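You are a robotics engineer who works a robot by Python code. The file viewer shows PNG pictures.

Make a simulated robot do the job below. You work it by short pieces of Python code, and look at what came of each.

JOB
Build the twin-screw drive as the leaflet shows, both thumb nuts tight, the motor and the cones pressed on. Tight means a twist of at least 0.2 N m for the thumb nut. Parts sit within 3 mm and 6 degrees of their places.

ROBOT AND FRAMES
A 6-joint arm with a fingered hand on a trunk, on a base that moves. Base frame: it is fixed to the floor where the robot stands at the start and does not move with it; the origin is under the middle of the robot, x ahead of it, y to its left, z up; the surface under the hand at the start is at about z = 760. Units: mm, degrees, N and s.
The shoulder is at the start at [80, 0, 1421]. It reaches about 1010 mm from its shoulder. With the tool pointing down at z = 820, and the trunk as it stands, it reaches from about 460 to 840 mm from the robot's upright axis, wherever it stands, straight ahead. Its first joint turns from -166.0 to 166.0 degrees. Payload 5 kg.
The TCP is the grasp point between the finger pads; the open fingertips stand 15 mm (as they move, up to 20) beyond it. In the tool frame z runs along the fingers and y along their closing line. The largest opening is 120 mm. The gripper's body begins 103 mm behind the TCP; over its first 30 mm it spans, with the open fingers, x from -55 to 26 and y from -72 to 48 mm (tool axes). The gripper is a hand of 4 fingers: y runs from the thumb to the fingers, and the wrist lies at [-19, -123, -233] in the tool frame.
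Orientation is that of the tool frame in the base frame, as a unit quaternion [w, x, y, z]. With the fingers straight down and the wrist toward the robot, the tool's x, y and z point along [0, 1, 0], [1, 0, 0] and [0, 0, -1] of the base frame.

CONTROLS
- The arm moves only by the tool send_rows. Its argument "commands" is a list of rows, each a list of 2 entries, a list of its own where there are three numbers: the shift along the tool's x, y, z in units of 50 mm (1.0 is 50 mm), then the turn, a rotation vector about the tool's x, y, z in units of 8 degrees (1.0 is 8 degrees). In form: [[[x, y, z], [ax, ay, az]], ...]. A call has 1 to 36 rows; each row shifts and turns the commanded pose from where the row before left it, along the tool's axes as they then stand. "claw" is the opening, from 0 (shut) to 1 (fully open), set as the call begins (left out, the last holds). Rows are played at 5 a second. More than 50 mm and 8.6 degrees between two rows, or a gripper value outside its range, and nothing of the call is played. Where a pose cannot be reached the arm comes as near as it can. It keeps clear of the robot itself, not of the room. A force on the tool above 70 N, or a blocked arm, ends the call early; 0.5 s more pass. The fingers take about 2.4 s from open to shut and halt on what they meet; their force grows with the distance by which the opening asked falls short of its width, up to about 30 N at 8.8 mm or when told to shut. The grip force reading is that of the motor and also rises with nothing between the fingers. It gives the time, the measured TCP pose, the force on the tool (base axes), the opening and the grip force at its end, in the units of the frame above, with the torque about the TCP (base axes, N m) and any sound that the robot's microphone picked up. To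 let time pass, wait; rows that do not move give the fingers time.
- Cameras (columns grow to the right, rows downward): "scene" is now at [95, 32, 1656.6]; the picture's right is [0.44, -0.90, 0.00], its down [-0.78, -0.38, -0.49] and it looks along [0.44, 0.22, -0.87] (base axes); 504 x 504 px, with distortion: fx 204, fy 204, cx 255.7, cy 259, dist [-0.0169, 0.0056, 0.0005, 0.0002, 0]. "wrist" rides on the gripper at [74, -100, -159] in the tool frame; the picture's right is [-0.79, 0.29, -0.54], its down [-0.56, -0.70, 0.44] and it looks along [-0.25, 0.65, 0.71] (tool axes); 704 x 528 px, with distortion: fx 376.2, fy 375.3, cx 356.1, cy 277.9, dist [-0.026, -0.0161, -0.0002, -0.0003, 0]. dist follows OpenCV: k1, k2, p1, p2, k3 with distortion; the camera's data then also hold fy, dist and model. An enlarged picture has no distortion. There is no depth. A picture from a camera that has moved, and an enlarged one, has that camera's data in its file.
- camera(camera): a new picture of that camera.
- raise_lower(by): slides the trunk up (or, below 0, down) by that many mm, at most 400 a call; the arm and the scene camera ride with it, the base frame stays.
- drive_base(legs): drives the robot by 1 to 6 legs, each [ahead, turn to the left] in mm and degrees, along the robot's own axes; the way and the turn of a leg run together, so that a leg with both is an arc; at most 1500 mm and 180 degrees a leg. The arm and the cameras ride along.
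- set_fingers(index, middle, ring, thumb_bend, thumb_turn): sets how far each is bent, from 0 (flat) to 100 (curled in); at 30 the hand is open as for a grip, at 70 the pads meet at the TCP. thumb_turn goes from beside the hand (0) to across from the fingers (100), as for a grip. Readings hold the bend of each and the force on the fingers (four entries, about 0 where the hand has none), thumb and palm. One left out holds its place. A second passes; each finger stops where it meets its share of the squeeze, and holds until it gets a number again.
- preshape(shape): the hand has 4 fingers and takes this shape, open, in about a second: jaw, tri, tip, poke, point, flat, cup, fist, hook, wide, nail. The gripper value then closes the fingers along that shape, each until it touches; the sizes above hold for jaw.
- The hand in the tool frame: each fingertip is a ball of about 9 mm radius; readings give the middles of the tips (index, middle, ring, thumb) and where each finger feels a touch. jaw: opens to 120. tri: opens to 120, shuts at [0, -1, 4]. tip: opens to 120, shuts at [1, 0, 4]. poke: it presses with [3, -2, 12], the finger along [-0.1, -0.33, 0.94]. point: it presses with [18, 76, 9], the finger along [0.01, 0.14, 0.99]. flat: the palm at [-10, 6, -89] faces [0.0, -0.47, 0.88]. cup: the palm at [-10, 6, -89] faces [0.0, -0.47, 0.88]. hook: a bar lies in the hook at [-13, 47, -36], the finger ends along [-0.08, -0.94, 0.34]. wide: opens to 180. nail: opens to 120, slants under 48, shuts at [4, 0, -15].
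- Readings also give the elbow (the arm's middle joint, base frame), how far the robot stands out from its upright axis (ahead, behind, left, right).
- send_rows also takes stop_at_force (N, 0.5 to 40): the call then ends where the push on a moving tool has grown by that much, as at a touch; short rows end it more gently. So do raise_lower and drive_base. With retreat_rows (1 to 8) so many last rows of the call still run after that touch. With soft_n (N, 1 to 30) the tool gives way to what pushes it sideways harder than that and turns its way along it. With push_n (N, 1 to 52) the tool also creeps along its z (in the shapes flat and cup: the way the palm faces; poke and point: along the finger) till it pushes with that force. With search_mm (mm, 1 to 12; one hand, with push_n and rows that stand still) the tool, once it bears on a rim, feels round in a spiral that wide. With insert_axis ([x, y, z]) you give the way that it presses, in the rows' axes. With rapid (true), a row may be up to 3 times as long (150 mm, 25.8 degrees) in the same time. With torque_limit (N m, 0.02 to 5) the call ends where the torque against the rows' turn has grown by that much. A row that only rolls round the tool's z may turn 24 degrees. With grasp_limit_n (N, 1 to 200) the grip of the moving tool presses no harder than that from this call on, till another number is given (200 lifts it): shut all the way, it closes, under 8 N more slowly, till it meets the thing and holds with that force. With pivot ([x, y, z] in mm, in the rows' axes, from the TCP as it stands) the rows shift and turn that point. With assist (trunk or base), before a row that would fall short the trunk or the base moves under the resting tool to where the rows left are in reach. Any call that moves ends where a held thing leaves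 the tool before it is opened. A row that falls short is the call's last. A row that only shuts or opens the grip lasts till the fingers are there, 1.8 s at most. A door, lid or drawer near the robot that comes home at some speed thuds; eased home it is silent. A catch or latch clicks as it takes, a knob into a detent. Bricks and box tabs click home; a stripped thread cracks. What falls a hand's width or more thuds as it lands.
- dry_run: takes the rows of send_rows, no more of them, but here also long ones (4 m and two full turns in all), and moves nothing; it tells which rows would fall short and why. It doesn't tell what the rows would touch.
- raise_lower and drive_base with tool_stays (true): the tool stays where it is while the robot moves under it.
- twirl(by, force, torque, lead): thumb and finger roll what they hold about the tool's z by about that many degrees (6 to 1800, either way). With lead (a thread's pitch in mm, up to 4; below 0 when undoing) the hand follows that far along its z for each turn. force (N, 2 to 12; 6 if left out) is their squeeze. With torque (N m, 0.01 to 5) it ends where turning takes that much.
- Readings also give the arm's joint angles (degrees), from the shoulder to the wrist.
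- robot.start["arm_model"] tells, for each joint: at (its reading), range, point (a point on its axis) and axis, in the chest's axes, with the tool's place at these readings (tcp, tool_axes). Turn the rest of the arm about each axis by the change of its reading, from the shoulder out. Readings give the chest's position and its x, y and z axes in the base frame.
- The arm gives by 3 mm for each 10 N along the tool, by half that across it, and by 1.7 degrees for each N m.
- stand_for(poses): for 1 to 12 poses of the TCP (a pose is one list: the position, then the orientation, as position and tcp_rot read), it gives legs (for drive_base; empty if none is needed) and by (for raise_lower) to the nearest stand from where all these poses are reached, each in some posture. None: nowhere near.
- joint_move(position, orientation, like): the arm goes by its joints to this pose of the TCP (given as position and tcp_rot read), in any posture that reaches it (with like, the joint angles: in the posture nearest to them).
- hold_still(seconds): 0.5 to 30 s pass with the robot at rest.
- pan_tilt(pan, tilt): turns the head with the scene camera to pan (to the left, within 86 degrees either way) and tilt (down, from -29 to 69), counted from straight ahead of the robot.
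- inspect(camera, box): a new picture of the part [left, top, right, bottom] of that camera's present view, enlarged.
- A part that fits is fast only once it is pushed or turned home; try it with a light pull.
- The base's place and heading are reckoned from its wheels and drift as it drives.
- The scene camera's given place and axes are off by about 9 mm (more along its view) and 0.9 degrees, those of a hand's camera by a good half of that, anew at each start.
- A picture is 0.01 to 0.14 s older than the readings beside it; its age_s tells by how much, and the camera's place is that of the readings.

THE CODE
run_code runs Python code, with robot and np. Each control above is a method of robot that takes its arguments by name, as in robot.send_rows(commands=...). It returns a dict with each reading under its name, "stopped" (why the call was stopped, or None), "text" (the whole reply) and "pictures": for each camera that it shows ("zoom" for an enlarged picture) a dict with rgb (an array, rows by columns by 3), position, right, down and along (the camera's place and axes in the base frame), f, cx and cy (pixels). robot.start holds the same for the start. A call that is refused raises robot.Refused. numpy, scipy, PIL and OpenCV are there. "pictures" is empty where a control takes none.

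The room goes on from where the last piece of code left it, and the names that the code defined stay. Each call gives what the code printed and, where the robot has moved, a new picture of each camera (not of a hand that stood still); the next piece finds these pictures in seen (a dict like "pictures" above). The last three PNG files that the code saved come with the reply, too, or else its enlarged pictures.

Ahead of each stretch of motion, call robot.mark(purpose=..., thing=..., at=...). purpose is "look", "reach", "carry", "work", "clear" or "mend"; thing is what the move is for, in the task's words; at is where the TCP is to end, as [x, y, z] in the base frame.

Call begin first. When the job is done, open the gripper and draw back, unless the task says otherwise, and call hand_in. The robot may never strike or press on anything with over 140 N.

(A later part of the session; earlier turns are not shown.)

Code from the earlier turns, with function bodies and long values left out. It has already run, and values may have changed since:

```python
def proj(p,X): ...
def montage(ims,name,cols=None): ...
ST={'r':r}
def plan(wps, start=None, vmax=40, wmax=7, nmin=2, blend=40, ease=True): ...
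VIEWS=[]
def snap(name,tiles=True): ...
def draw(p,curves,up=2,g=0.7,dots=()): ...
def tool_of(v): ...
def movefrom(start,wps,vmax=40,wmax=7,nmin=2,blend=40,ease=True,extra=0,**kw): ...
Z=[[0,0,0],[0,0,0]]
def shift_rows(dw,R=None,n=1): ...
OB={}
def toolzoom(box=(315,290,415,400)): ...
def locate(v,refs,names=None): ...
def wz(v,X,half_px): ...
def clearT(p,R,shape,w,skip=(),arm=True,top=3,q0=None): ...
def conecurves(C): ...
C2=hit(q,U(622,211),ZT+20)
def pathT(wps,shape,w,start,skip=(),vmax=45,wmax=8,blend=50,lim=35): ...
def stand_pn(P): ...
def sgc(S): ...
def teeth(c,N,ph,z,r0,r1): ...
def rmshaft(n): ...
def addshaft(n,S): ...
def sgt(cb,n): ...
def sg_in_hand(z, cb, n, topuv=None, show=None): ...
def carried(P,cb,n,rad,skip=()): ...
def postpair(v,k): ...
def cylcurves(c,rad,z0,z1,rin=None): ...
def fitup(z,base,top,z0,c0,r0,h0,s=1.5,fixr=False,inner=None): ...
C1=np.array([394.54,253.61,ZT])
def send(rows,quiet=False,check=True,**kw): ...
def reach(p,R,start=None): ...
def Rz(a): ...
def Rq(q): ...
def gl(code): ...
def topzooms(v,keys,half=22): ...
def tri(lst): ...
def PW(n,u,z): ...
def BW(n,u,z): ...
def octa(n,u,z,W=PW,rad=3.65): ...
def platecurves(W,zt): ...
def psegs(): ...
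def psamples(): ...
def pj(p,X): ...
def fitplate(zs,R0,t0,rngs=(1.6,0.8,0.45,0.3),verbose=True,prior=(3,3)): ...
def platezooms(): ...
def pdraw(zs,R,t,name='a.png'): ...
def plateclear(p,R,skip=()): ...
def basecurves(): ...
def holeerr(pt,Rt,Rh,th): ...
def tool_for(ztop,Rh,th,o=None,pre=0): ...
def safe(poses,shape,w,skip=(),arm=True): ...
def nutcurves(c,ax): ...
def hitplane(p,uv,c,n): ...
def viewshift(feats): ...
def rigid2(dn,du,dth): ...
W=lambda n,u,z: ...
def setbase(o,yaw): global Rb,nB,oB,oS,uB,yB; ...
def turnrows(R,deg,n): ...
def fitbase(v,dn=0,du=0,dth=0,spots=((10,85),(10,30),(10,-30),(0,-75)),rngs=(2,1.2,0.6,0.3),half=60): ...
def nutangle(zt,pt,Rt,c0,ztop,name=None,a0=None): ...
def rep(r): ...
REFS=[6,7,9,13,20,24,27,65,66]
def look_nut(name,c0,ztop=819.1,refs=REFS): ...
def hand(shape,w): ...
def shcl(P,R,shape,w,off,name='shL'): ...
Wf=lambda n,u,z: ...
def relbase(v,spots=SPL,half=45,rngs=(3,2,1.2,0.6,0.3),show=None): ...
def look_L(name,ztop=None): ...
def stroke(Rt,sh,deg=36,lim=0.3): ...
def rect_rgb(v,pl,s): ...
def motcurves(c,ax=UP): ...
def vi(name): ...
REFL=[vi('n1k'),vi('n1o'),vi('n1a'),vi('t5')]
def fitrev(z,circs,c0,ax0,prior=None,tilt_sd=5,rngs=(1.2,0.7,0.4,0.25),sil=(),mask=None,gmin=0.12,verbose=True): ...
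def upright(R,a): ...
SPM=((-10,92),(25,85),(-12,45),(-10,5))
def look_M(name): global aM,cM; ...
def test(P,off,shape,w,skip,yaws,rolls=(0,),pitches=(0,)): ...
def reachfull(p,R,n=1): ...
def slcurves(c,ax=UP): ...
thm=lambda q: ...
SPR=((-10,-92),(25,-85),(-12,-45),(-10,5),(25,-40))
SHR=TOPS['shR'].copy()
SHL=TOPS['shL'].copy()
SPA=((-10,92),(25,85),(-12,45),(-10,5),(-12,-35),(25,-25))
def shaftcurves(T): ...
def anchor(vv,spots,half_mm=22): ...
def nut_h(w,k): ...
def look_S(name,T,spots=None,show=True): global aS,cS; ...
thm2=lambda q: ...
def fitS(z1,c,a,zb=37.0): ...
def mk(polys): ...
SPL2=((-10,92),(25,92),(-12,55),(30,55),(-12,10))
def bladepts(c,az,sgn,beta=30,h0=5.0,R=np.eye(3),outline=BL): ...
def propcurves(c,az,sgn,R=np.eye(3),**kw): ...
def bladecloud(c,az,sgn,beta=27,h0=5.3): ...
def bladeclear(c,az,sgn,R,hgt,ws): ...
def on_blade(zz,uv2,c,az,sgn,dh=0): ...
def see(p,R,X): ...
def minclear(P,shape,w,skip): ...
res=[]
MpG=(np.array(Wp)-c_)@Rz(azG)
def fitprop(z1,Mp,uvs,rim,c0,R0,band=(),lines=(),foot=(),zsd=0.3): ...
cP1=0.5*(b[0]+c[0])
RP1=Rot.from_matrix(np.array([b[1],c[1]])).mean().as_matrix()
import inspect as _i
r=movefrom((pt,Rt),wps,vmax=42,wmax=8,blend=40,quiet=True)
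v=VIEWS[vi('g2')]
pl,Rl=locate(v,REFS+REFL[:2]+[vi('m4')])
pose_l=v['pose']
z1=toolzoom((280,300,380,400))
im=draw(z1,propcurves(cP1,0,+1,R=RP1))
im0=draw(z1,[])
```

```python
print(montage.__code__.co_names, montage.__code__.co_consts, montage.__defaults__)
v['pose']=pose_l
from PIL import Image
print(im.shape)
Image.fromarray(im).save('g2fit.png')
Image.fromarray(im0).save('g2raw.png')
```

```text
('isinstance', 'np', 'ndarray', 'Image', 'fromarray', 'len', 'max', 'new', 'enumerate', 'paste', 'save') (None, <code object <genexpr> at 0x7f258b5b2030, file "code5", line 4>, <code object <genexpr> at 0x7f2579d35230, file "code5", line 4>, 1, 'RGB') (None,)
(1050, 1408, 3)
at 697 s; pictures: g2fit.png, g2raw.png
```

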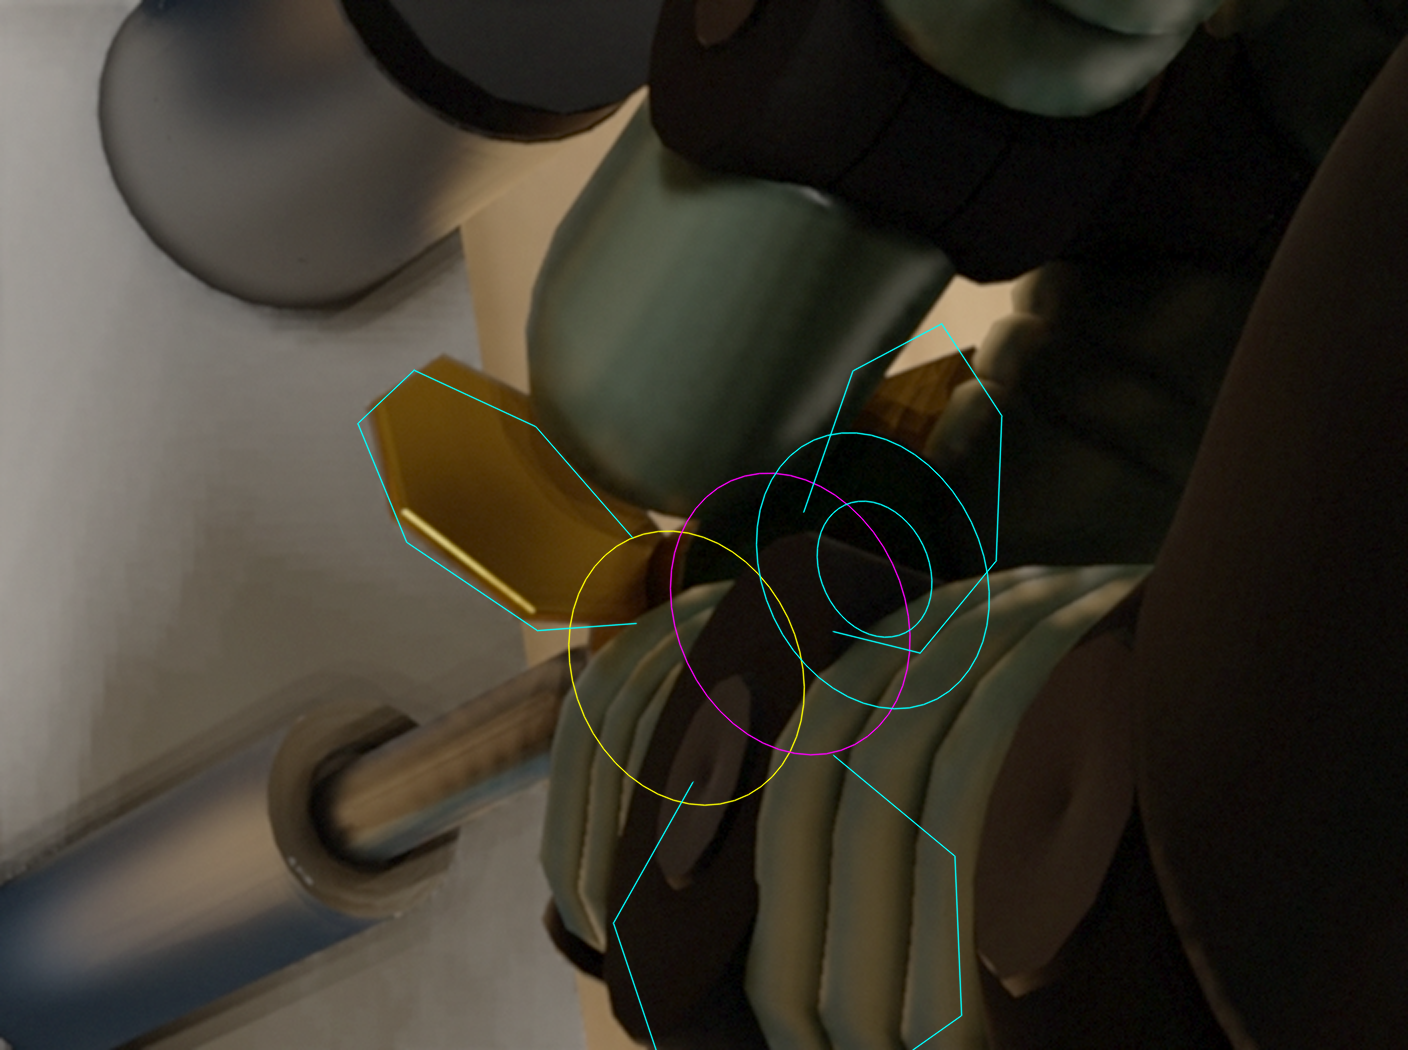

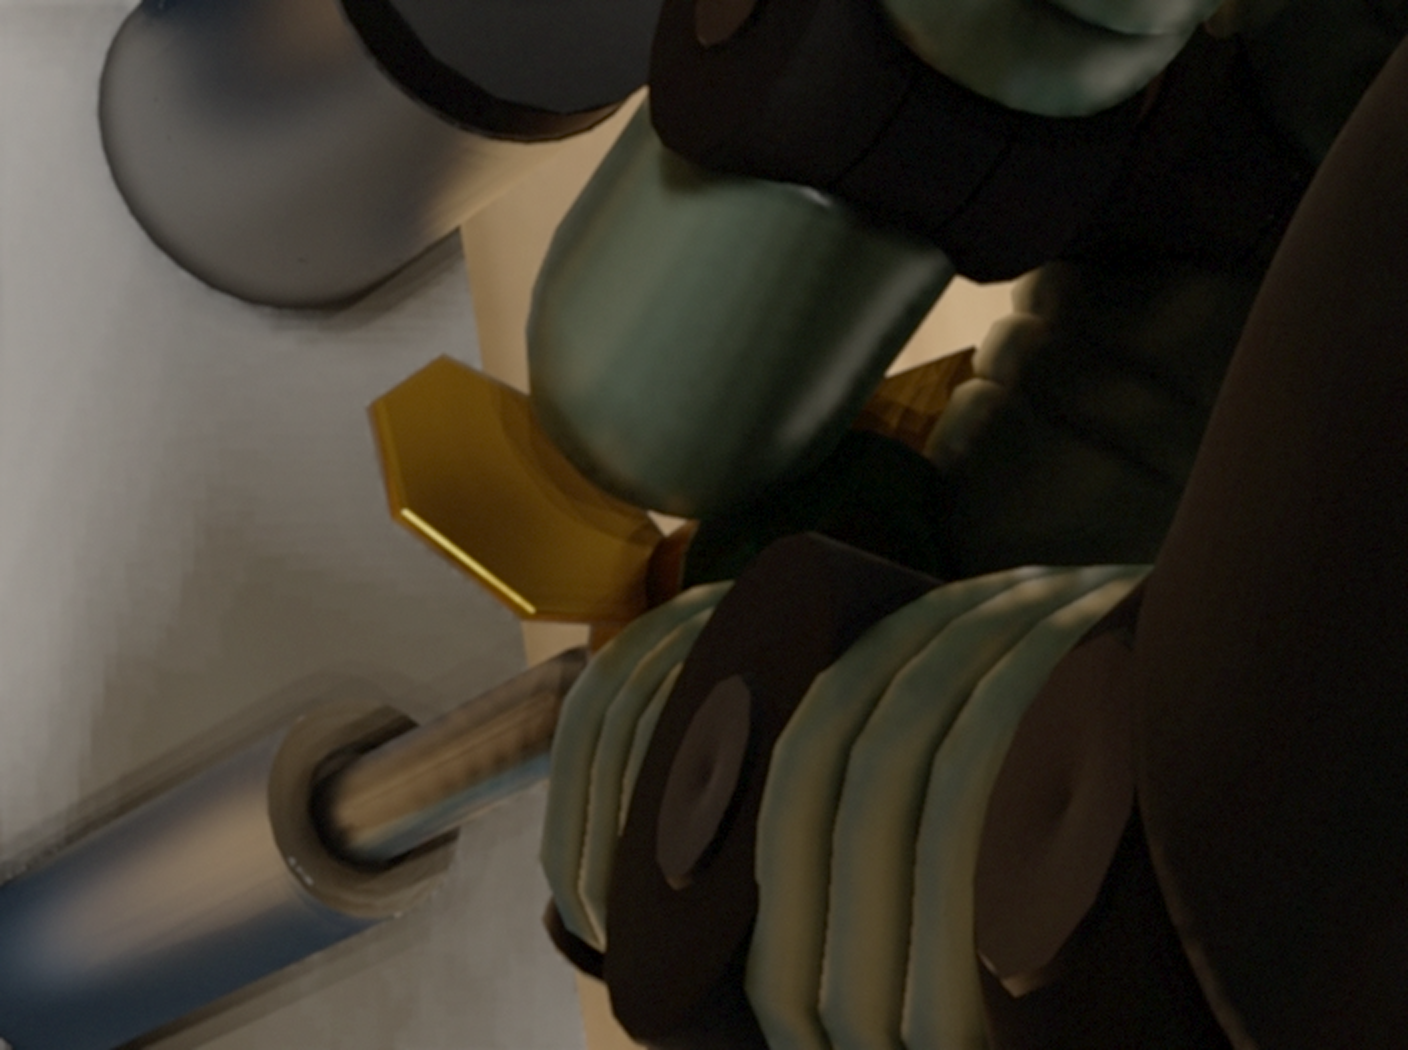

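```python
print(MpG)
print(proj(z1,(RP1@np.array(MpG).T).T+cP1)*2)
b=draw(z1,[],up=2,g=0.4)
Image.fromarray(b[300:750,500:1100]).resize((1500,1125),Image.BICUBIC).save('g2b.png')
```

```text
[[ -4.88  21.22   2.05]
 [-12.14  20.69   5.39]
 [-15.96  14.71   8.29]
 [-13.21   7.23   8.99]
 [  0.26  15.01   1.36]]
[[419.54 367.08]
 [359.7  423.  ]
 [402.91 542.94]
 [533.23 635.73]
 [544.7  421.41]]
at 697 s; pictures: g2b.png
```

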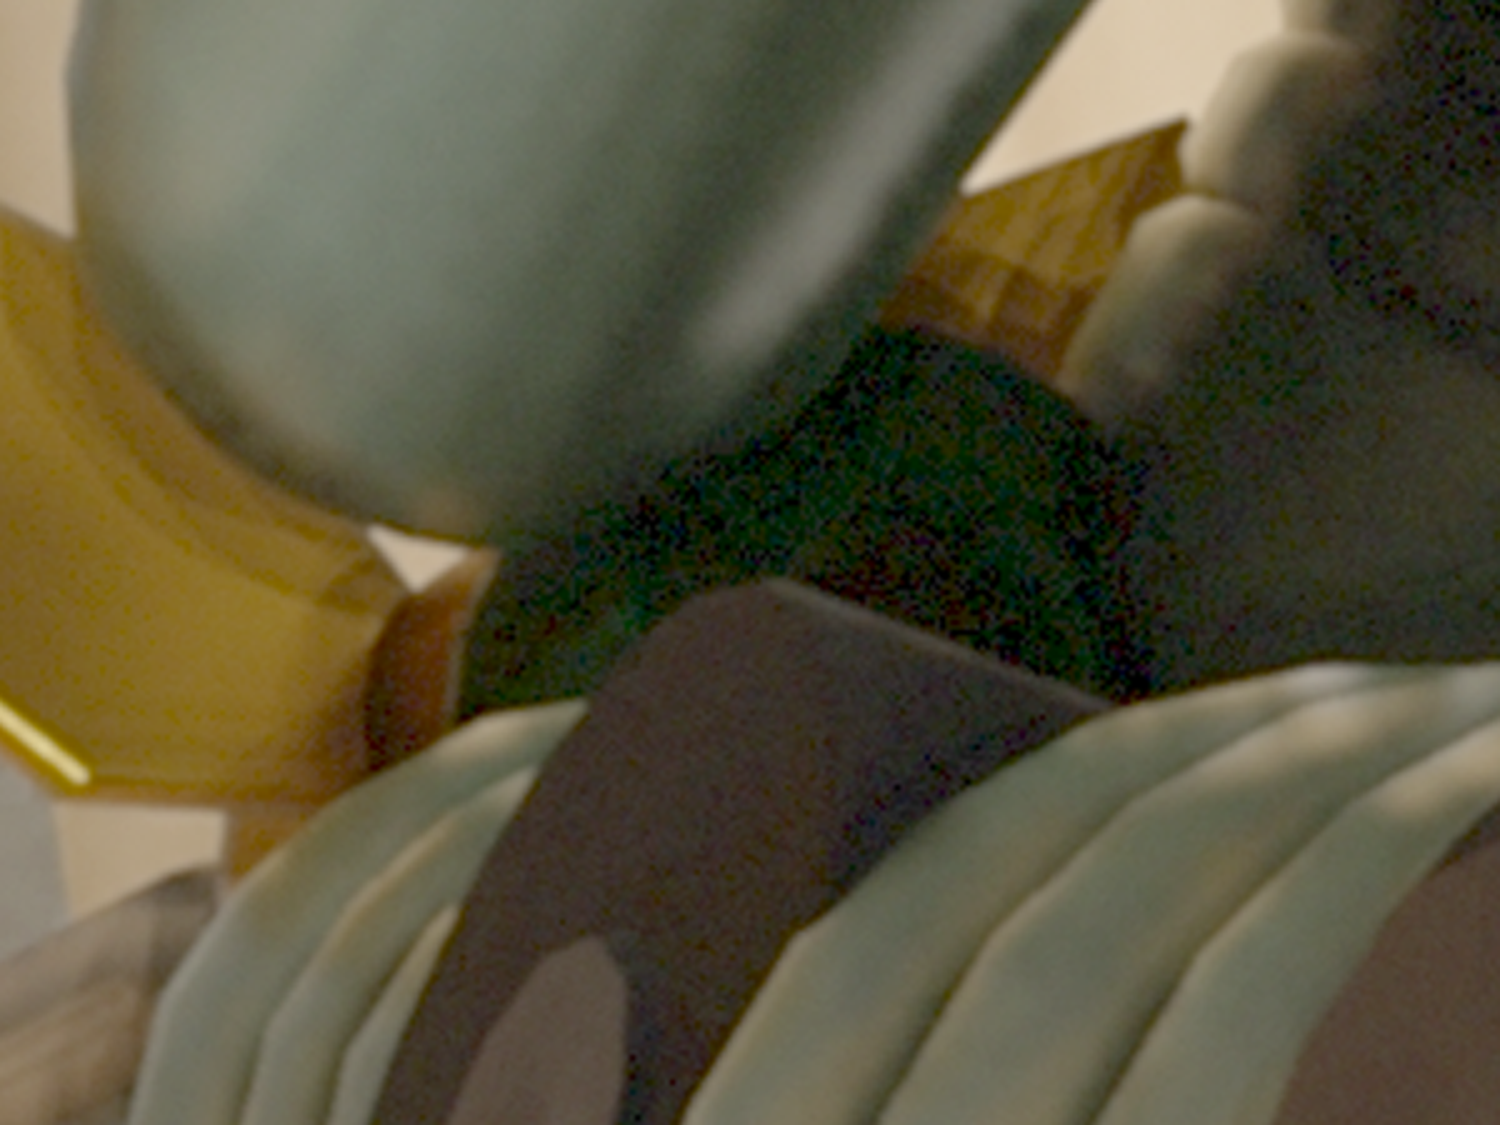

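```python
o=fitprop(z1,MpG[:4],[(445,356),(368,407),(394,517),(524,617)],[(860,430),(896,441),(922,455)],cP1,RP1,band=[(699,524),(689,548),(684,576)],foot=[(590,632),(590,644)])
print(o)
cP2,RP2=o[0],o[1]
pl,Rl=tool_of(v)
print('prop bottom', pl+Rl@cP2, 'axis', Rl@RP2[:,2])
def w2t(curves,p,R): return [((R.T@(np.array(c)-p).T).T,col) for c,col in curves]
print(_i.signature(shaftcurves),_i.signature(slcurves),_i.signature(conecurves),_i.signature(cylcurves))
```

```text
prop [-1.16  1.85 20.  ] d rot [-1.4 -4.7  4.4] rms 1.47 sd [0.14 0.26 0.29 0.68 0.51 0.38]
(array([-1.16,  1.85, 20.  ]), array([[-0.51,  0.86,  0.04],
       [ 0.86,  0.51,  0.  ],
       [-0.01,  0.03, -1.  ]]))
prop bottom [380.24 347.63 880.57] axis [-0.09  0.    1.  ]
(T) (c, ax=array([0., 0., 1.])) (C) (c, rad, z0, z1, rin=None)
at 697 s; pictures: none, as the robot has not moved
```

```python
cv=propcurves(cP2,0,+1,R=RP2)+w2t(shaftcurves(SHR),pl,Rl)+w2t(slcurves(np.array([SHR[0],SHR[1],806.4])),pl,Rl)
im=draw(z1,cv,g=0.55)
Image.fromarray(im).save('g2fit.png')
```

```text
at 697 s; pictures: g2fit.png
```

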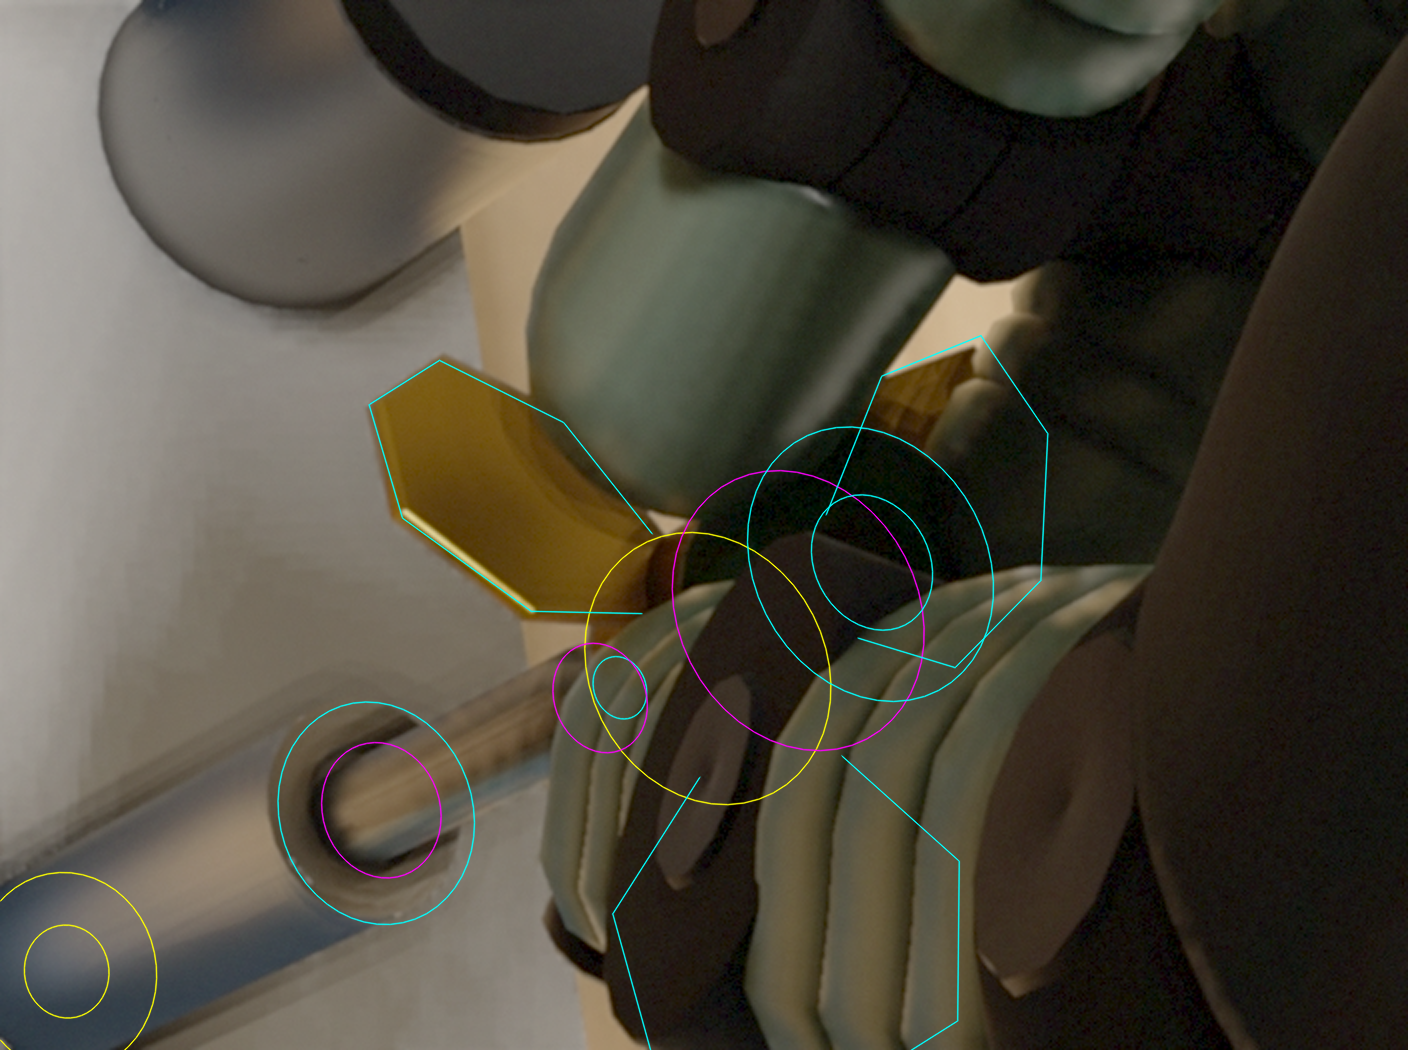

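```python
a=0.85*RP2[:,2]+0.15*RP1[:,2]; a/=np.linalg.norm(a)
Rn=upright(Rl,a)
print(Rn@a, Rn)
tgt=SHR+np.array([-0.35,0.1,2.0])
pn=tgt-Rn@cP2
print(pn-pl)
for dz in (0,-15,-30):
    print(dz, reach(pn+Z*dz if Z[2]>0 else pn-Z*dz,Rn), clearT(pn+np.array([0,0,dz]),Rn,'tri',18,skip=('slR',)))
robot.mark(purpose='carry',thing='green propeller',at=[float(x) for x in pn+np.array([0,0,-29.7])])
r=movefrom((pl,Rl),[(pn,Rn)],vmax=4,wmax=2,quiet=True,stop_at_force=2.5)
rep(r); print(r['stopped'])
snap('g3'); v=VIEWS[vi('g3')]
pl,Rl=locate(v,REFS+REFL[:2]+[vi('m4'),vi('g2')])
print('prop bottom', pl+Rl@cP2, 'axis', Rl@RP2[:,2])
z1=toolzoom((280,300,380,400))
cv=propcurves(cP2,0,+1,R=RP2)+w2t(shaftcurves(SHR),pl,Rl)+w2t(slcurves(np.array([SHR[0],SHR[1],806.4])),pl,Rl)
Image.fromarray(draw(z1,cv,g=0.55)).save('g3fit.png')
```

```text
[ 0. -0.  1.] [[-0.96  0.29 -0.02]
 [ 0.29  0.96  0.01]
 [ 0.02  0.01 -1.  ]]
[-1.03 -0.18 -3.21]
Traceback (most recent call last):
  File "code379", line 8, in <module>
    print(dz, reach(pn+Z*dz if Z[2]>0 else pn-Z*dz,Rn), clearT(pn+np.array([0,0,dz]),Rn,'tri',18,skip=('slR',)))
                               ~^^^
IndexError: list index out of range
at 697 s; pictures: none, as the robot has not moved
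```

```python
for dz in (0,-15,-30):
    print(dz, reach(pn+np.array([0,0,dz]),Rn), clearT(pn+np.array([0,0,dz]),Rn,'tri',18,skip=('slR',)))
```

```text
0 every row is in reach ([('shR', 13.8, 30), ('motor', 47.6, 0), ('propLb', 49.5, 0)], 'q=[ -55.   -3.  143.   12. -104.  -11.] err=0')
-15 every row is in reach ([('shR', 6.9, 30), ('motor', 36.3, 0), ('propLb', 41.9, 0)], 'q=[ -55.   -5.  141.   12. -101.  -12.] err=0')
-30 every row is in reach ([('shR', 6.8, 30), ('motor', 27.8, 0), ('propLb', 36.7, 2)], 'q=[-55.  -6. 140.  12. -98. -12.] err=0')
at 697 s; pictures: scene, wrist
```

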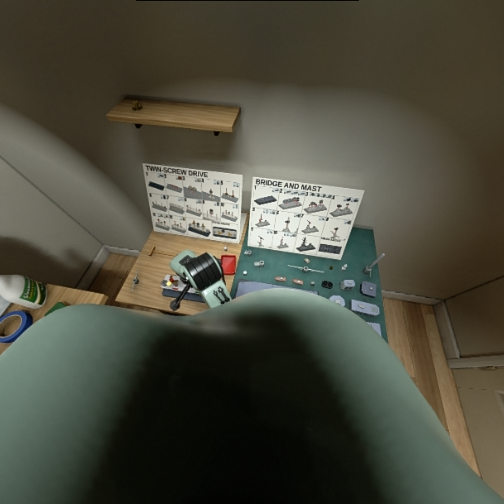

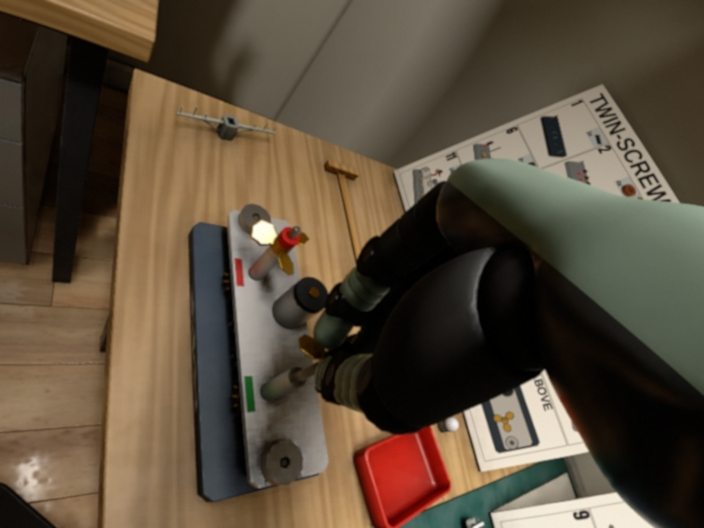

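```python
robot.mark(purpose='carry',thing='green propeller',at=[float(x) for x in pn+np.array([0,0,-29.7])])
r=movefrom((pl,Rl),[(pn,Rn)],vmax=4,wmax=2,quiet=True,stop_at_force=2.5)
rep(r); print(r['stopped'])
snap('g3'); v=VIEWS[vi('g3')]
pl,Rl=locate(v,REFS+REFL[:2]+[vi('m4'),vi('g2')])
print('prop bottom', pl+Rl@cP2, 'axis', Rl@RP2[:,2])
z1=toolzoom((280,300,380,400))
cv=propcurves(cP2,0,+1,R=RP2)+w2t(shaftcurves(SHR),pl,Rl)+w2t(slcurves(np.array([SHR[0],SHR[1],806.4])),pl,Rl)
Image.fromarray(draw(z1,cv,g=0.55)).save('g3fit.png')
```

```text
yaw 73.0 F tool [-0.4  0.3  0.2] Mz -0.05 w 4.9 ff [2.4, 2.6, 3.6] tips [[12.0, 8.3, 4.9], [1.6, -11.7, 2.6]] touch [[4.9, 4.5, 4.0], [-5.8, 6.1, 3.7], None, [0.9, -4.0, 2.6]]
None
reg n 57 inl 49 med 0.11 [-0.61 -0.72 -2.98  0.24  0.24 -0.03]
prop bottom [377.84 347.81 877.12] axis [-0.01  0.    1.  ]
at 699 s; pictures: scene, wrist, g3fit.png
```

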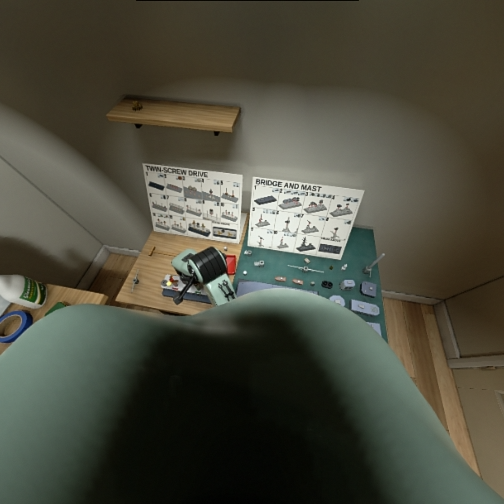

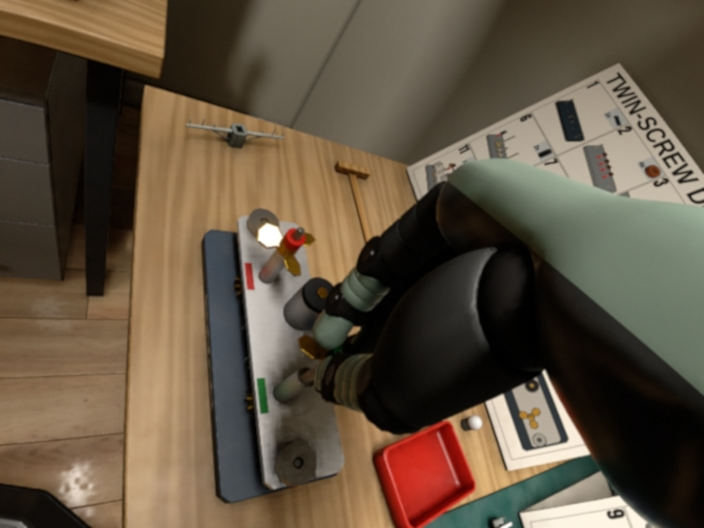

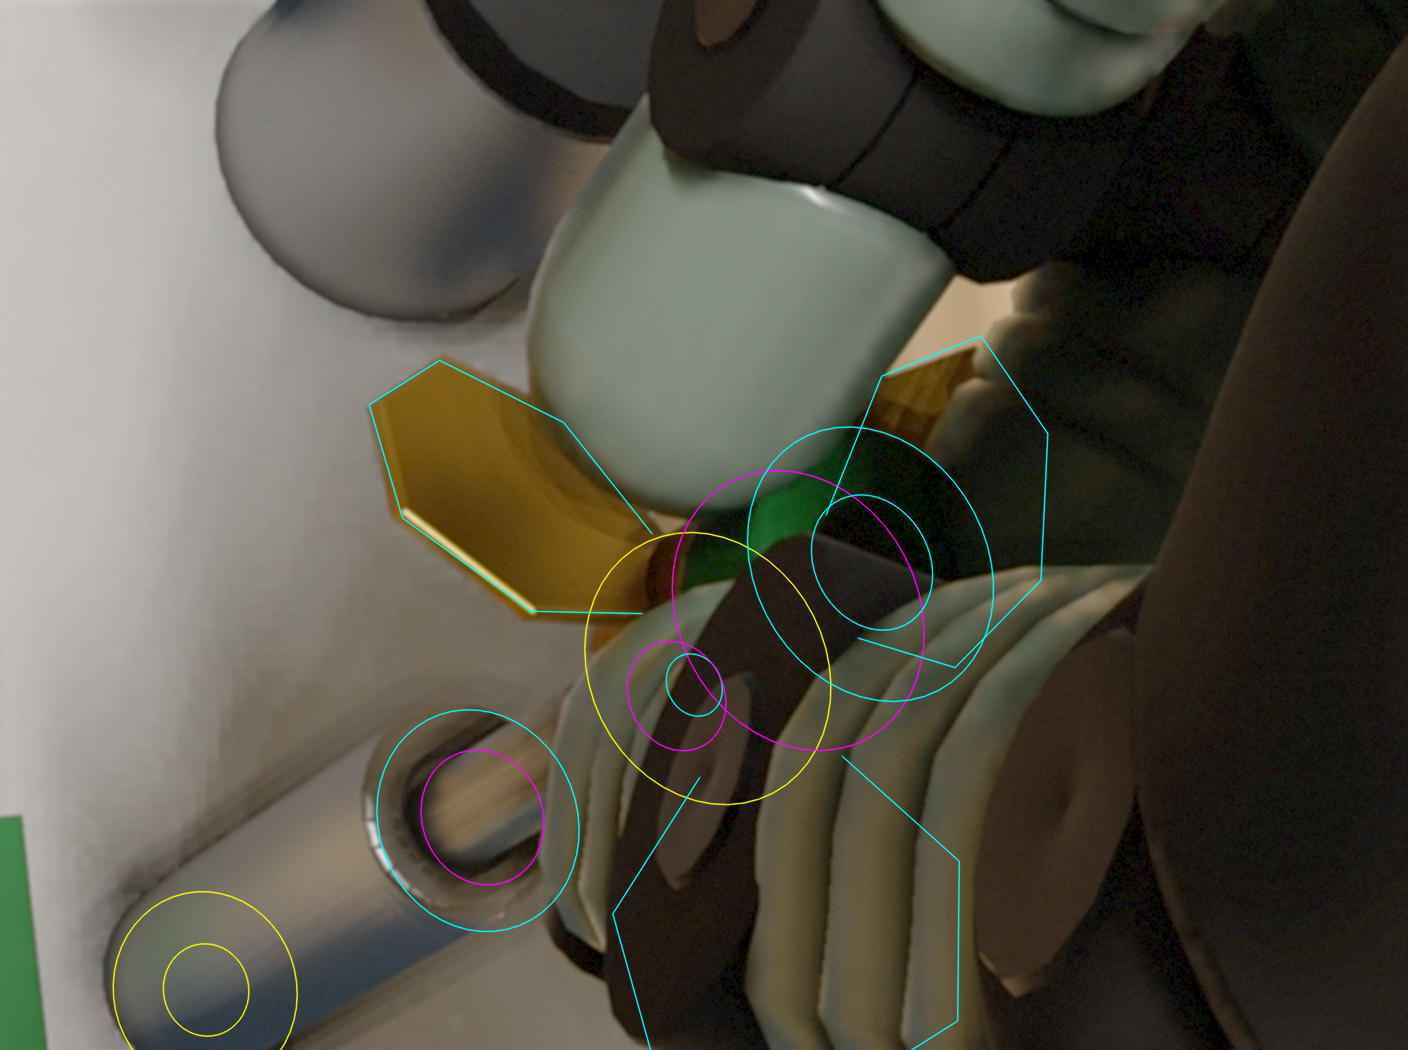

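```python
p0r=np.array(ST['r']['position'])
rows=shift_rows(np.array([-0.5,-0.25,-0.6]),Rl,1)+shift_rows(np.array([0,0,-10.0]),Rl,5)+shift_rows(np.array([0,0,-17.0]),Rl,5)+shift_rows(np.array([0,0,-4.0]),Rl,4)
r=send(rows,quiet=True,stop_at_force=2.5)
rep(r); print(r['stopped'], np.array(r['position'])-p0r)
snap('g4'); v=VIEWS[vi('g4')]
pl,Rl=locate(v,REFS+REFL[:2]+[vi('m4'),vi('g2')])
print('prop bottom', pl+Rl@cP2, 'axis', Rl@RP2[:,2])
z1=toolzoom((280,300,380,400))
cv=propcurves(cP2,0,+1,R=RP2)+w2t(shaftcurves(SHR),pl,Rl)+w2t(slcurves(np.array([SHR[0],SHR[1],806.4])),pl,Rl)
Image.fromarray(draw(z1,cv,g=0.55)).save('g4fit.png')
```

```text
yaw 73.1 F tool [ 0.5 -0.  -2.6] Mz 0.02 w 5.9 ff [2.5, 3.3, 4.1] tips [[11.4, 6.9, 5.2], [0.0, -12.4, 2.8]] touch [[4.9, 4.3, 3.3], [-7.3, 5.7, 3.8], None, [0.5, -3.5, 3.0]]
None [ -1.1  -0.1 -31.4]
reg n 71 inl 64 med 0.07 [-0.19 -2.13 -1.07  0.15  0.16  0.11]
prop bottom [377.74 347.8  847.27] axis [-0.01  0.    1.  ]
at 702 s; pictures: scene, wrist, g4fit.png
```

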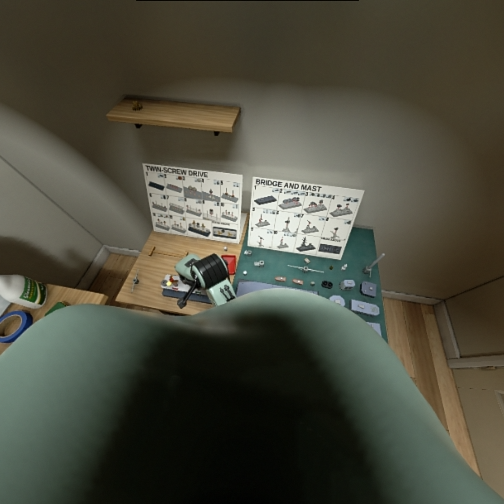

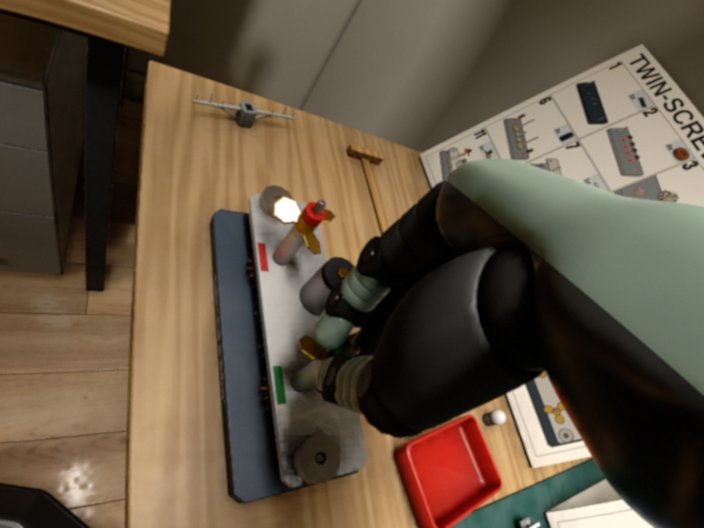

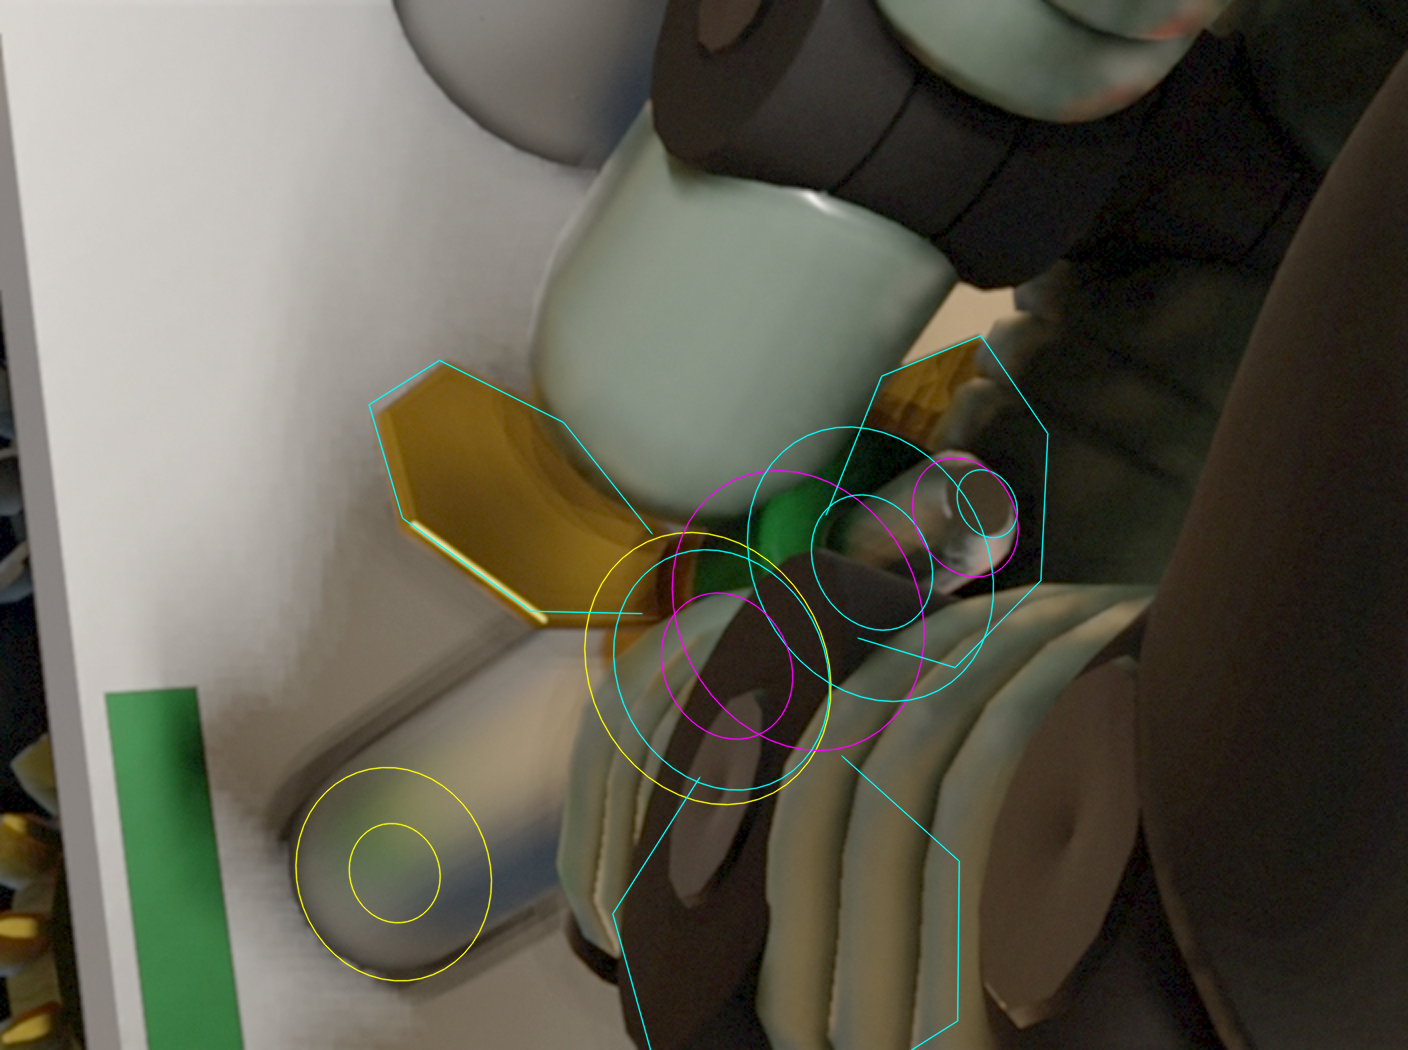

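```python
for k,o in OB.items(): print(k,o if not isinstance(o,np.ndarray) else np.round(o,1))
print(C1,C2)
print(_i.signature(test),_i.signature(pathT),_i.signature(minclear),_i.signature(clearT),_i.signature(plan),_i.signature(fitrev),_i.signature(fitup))
```

```text
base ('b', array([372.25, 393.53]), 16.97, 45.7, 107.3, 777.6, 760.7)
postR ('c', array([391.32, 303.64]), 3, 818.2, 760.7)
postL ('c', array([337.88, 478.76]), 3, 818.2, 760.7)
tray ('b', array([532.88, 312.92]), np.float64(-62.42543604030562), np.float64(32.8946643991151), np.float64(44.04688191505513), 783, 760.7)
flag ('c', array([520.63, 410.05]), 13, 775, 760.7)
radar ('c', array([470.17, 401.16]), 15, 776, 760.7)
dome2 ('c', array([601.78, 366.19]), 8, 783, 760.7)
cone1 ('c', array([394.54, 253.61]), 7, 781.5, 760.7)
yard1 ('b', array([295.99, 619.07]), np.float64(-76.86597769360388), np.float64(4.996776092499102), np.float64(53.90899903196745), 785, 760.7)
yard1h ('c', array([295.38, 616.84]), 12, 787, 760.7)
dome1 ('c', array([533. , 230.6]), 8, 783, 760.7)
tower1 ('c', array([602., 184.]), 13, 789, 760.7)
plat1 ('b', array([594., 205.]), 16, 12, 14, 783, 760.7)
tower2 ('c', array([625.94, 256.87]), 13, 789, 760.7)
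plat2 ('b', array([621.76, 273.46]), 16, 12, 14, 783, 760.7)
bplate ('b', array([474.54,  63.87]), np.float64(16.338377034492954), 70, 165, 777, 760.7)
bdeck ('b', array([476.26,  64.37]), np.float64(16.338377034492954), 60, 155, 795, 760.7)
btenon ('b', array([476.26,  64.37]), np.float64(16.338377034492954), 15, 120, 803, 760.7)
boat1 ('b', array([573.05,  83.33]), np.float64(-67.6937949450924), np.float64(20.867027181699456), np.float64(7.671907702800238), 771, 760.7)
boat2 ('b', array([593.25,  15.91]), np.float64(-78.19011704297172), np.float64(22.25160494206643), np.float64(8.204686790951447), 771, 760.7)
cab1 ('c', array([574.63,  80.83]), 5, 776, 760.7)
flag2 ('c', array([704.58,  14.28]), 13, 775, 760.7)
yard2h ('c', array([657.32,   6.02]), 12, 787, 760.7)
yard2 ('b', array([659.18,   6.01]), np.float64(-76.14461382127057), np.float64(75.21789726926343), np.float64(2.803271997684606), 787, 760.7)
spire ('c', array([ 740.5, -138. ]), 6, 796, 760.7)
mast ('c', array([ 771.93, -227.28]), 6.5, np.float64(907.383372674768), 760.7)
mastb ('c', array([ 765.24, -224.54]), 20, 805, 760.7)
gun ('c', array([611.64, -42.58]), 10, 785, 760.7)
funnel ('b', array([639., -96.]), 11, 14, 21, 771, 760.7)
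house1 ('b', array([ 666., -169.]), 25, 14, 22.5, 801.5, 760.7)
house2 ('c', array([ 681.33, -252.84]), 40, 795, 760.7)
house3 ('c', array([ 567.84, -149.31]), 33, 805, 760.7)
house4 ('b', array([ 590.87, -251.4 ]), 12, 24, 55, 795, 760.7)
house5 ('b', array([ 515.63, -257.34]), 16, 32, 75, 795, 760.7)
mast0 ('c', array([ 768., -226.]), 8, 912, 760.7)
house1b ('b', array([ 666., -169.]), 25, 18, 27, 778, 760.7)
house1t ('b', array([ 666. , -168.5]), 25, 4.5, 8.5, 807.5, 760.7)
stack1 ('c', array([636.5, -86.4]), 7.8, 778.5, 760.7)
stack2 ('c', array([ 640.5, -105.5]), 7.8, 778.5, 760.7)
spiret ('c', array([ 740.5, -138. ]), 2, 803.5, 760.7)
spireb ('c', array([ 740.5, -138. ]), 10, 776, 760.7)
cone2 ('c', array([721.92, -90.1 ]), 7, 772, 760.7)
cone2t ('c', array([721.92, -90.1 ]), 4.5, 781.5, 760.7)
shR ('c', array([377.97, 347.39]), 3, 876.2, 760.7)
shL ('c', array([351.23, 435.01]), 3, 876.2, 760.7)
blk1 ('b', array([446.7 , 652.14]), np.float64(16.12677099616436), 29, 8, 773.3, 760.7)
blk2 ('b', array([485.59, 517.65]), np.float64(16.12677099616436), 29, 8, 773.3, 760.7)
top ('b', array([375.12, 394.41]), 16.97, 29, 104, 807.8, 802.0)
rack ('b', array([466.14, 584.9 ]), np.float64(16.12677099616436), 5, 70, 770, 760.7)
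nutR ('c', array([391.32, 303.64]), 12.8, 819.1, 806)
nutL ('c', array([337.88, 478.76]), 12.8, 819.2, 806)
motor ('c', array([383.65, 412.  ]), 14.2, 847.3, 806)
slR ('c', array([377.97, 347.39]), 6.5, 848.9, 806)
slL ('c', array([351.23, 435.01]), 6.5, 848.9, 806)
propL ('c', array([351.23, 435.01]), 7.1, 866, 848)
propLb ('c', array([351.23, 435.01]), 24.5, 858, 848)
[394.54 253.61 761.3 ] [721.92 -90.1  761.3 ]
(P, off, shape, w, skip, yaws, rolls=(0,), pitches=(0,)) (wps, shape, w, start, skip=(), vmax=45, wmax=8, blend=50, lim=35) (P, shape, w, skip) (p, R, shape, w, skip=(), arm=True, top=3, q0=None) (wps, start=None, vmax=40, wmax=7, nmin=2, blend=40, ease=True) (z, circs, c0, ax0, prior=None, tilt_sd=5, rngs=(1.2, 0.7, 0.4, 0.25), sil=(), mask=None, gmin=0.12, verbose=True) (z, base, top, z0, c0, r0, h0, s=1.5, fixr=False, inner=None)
at 702 s; pictures: none, as the robot has not moved
```

```python
OB['propR']=('c',SHR[:2].copy(),7.1,866,848); OB['propRb']=('c',SHR[:2].copy(),24.5,858,848)
offG=np.array([0,2.4,4.2])
up=np.array([0,0,1.0])
print('cone1'); test(C1+11*up,offG,'tri',22,('cone1',),[0,15,30,45,60,75,90,105,120])
print('cone2'); test(C2+11*up,offG,'tri',22,('cone2','cone2t'),[-30,-15,0,15,30,45,60,75,90])
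print('L'); test(np.r_[SHL[:2],866+11],offG,'tri',18,('shL','propL'),[30,45,60,75,90,105])
print('R'); test(np.r_[SHR[:2],866+11],offG,'tri',18,('shR','propR'),[15,30,45,60,75,90])
```

```text
cone1
   0 0 0 [('table', 1.7, 0), ('base', 14.2, 17)] q=[ -76.  -17.  132.  -37. -102.   64.] err=0 every row is in reach
   15 0 0 [('table', 1.7, 0), ('base', 13.1, 0)] q=[-71. -22. 135. -30. -91.  50.] err=0 every row is in reach
   30 0 0 [('table', 1.7, 0), ('top', 8.1, 8)] q=[-64. -25. 137. -20. -81.  31.] err=0 every row is in reach
   45 0 0 [('top', 1.0, 8), ('table', 1.7, 0)] q=[-54. -26. 138.  -5. -75.   8.] err=0 would fall short: row 1 (row 1: the arm would meet the robot
   60 0 0 [('nutR', -5.0, 9), ('top', -4.5, 8)] q=[-44. -25. 137.  10. -77. -15.] err=0 would fall short: row 1 (row 1: the arm would meet the robot
   75 0 0 [('nutR', -10.6, 9), ('top', -7.9, 8)] q=[-36. -22. 135.  22. -84. -35.] err=0 would fall short: row 1 (row 1: the arm would meet the robot
   90 0 0 [('top', -9.0, 8), ('nutR', -8.0, 9)] q=[-32. -17. 132.  31. -93. -50.] err=0 would fall short: row 1 (row 1: the arm would meet the robot
   105 0 0 [('nutR', -10.1, 39), ('top', -7.0, 38)] q=[ -30.  -12.  128.   36. -102.  -63.] err=0 every row is in reach
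   120 0 0 [('nutR', -10.4, 39), ('top', -9.3, 38)] q=[ -30.   -8.  124.   40. -111.  -73.] err=0 every row is in reach
cone2
   -30 0 0 [('table', 1.7, 0), ('yard2', 3.2, 18)] q=[  7.   5. 111. -14. -81.  21.] err=0 every row is in reach
   -15 0 0 [('table', 1.7, 0), ('yard2', 6.2, 18)] q=[ 11.   4. 111.  -2. -79.   3.] err=0 every row is in reach
   0 0 0 [('table', 1.7, 0), ('spiret', 9.9, 54)] q=[ 16.   6. 110.  10. -79. -15.] err=0 every row is in reach
   15 0 0 [('table', 1.7, 0), ('spiret', 13.3, 52)] q=[ 20.   8. 106.  20. -83. -32.] err=0 every row is in reach
   30 0 0 [('table', 1.7, 0), ('spiret', 14.8, 49)] q=[ 22.  12. 102.  29. -89. -47.] err=0 every row is in reach
   45 0 0 [('table', 1.7, 0), ('leaf0', 18.1, 30)] q=[ 24.  16.  96.  34. -95. -61.] err=0 every row is in reach
   60 0 0 [('table', 1.7, 0), ('leaf0', 18.4, 30)] q=[  24.   20.   89.   38. -102.  -74.] err=0 every row is in reach
   75 0 0 [('table', 1.7, 0), ('spire', 11.8, 19)] q=[  24.   25.   82.   39. -108.  -86.] err=0 every row is in reach
   90 0 0 [('table', 1.7, 0), ('spire', 2.7, 19)] q=[  22.   30.   74.   38. -114.  -99.] err=0 would fall short: row 1 (row 1: joint 5 at its end (1 is at 
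L
   30 0 0 [('propLb', 9.7, 0), ('slL', 21.5, 30)] q=[ -83.    7.  128.  -30. -108.   37.] err=0 every row is in reach
   45 0 0 [('propLb', 9.7, 0), ('slL', 21.5, 30)] q=[ -79.    5.  131.  -20. -103.   23.] err=0 every row is in reach
   60 0 0 [('propLb', 9.7, 0), ('slL', 21.5, 30)] q=[-73.   4. 132.  -8. -99.   9.] err=0 every row is in reach
   75 0 0 [('propLb', 9.7, 0), ('slL', 21.5, 30)] q=[-67.   4. 132.   5. -99.  -5.] err=0 every row is in reach
   90 0 0 [('propLb', 9.7, 0), ('slL', 21.5, 30)] q=[ -62.    6.  129.   16. -101.  -19.] err=0 every row is in reach
   105 0 0 [('propLb', 9.7, 0), ('slL', 21.5, 30)] q=[ -59.    9.  125.   27. -105.  -32.] err=0 every row is in reach
R
   15 0 0 [('propRb', 9.7, 0), ('slR', 21.5, 30)] q=[ -80.   -0.  137.  -37. -114.   43.] err=0 every row is in reach
   30 0 0 [('propRb', 9.7, 0), ('slR', 21.5, 30)] q=[ -75.   -3.  140.  -27. -107.   31.] err=0 every row is in reach
   45 0 0 [('propRb', 9.7, 0), ('slR', 21.5, 30)] q=[ -69.   -5.  142.  -15. -102.   17.] err=0 every row is in reach
   60 0 0 [('propRb', 9.7, 0), ('slR', 21.5, 30)] q=[ -62.   -6.  143.   -1. -100.    1.] err=0 every row is in reach
   75 0 0 [('propRb', 9.7, 0), ('slR', 21.5, 30)] q=[ -55.   -4.  141.   12. -101.  -14.] err=0 every row is in reach
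   90 0 0 [('propRb', 9.7, 0), ('slR', 21.5, 30)] q=[ -50.   -1.  138.   24. -106.  -27.] err=0 every row is in reach
at 702 s; pictures: scene, wrist
```

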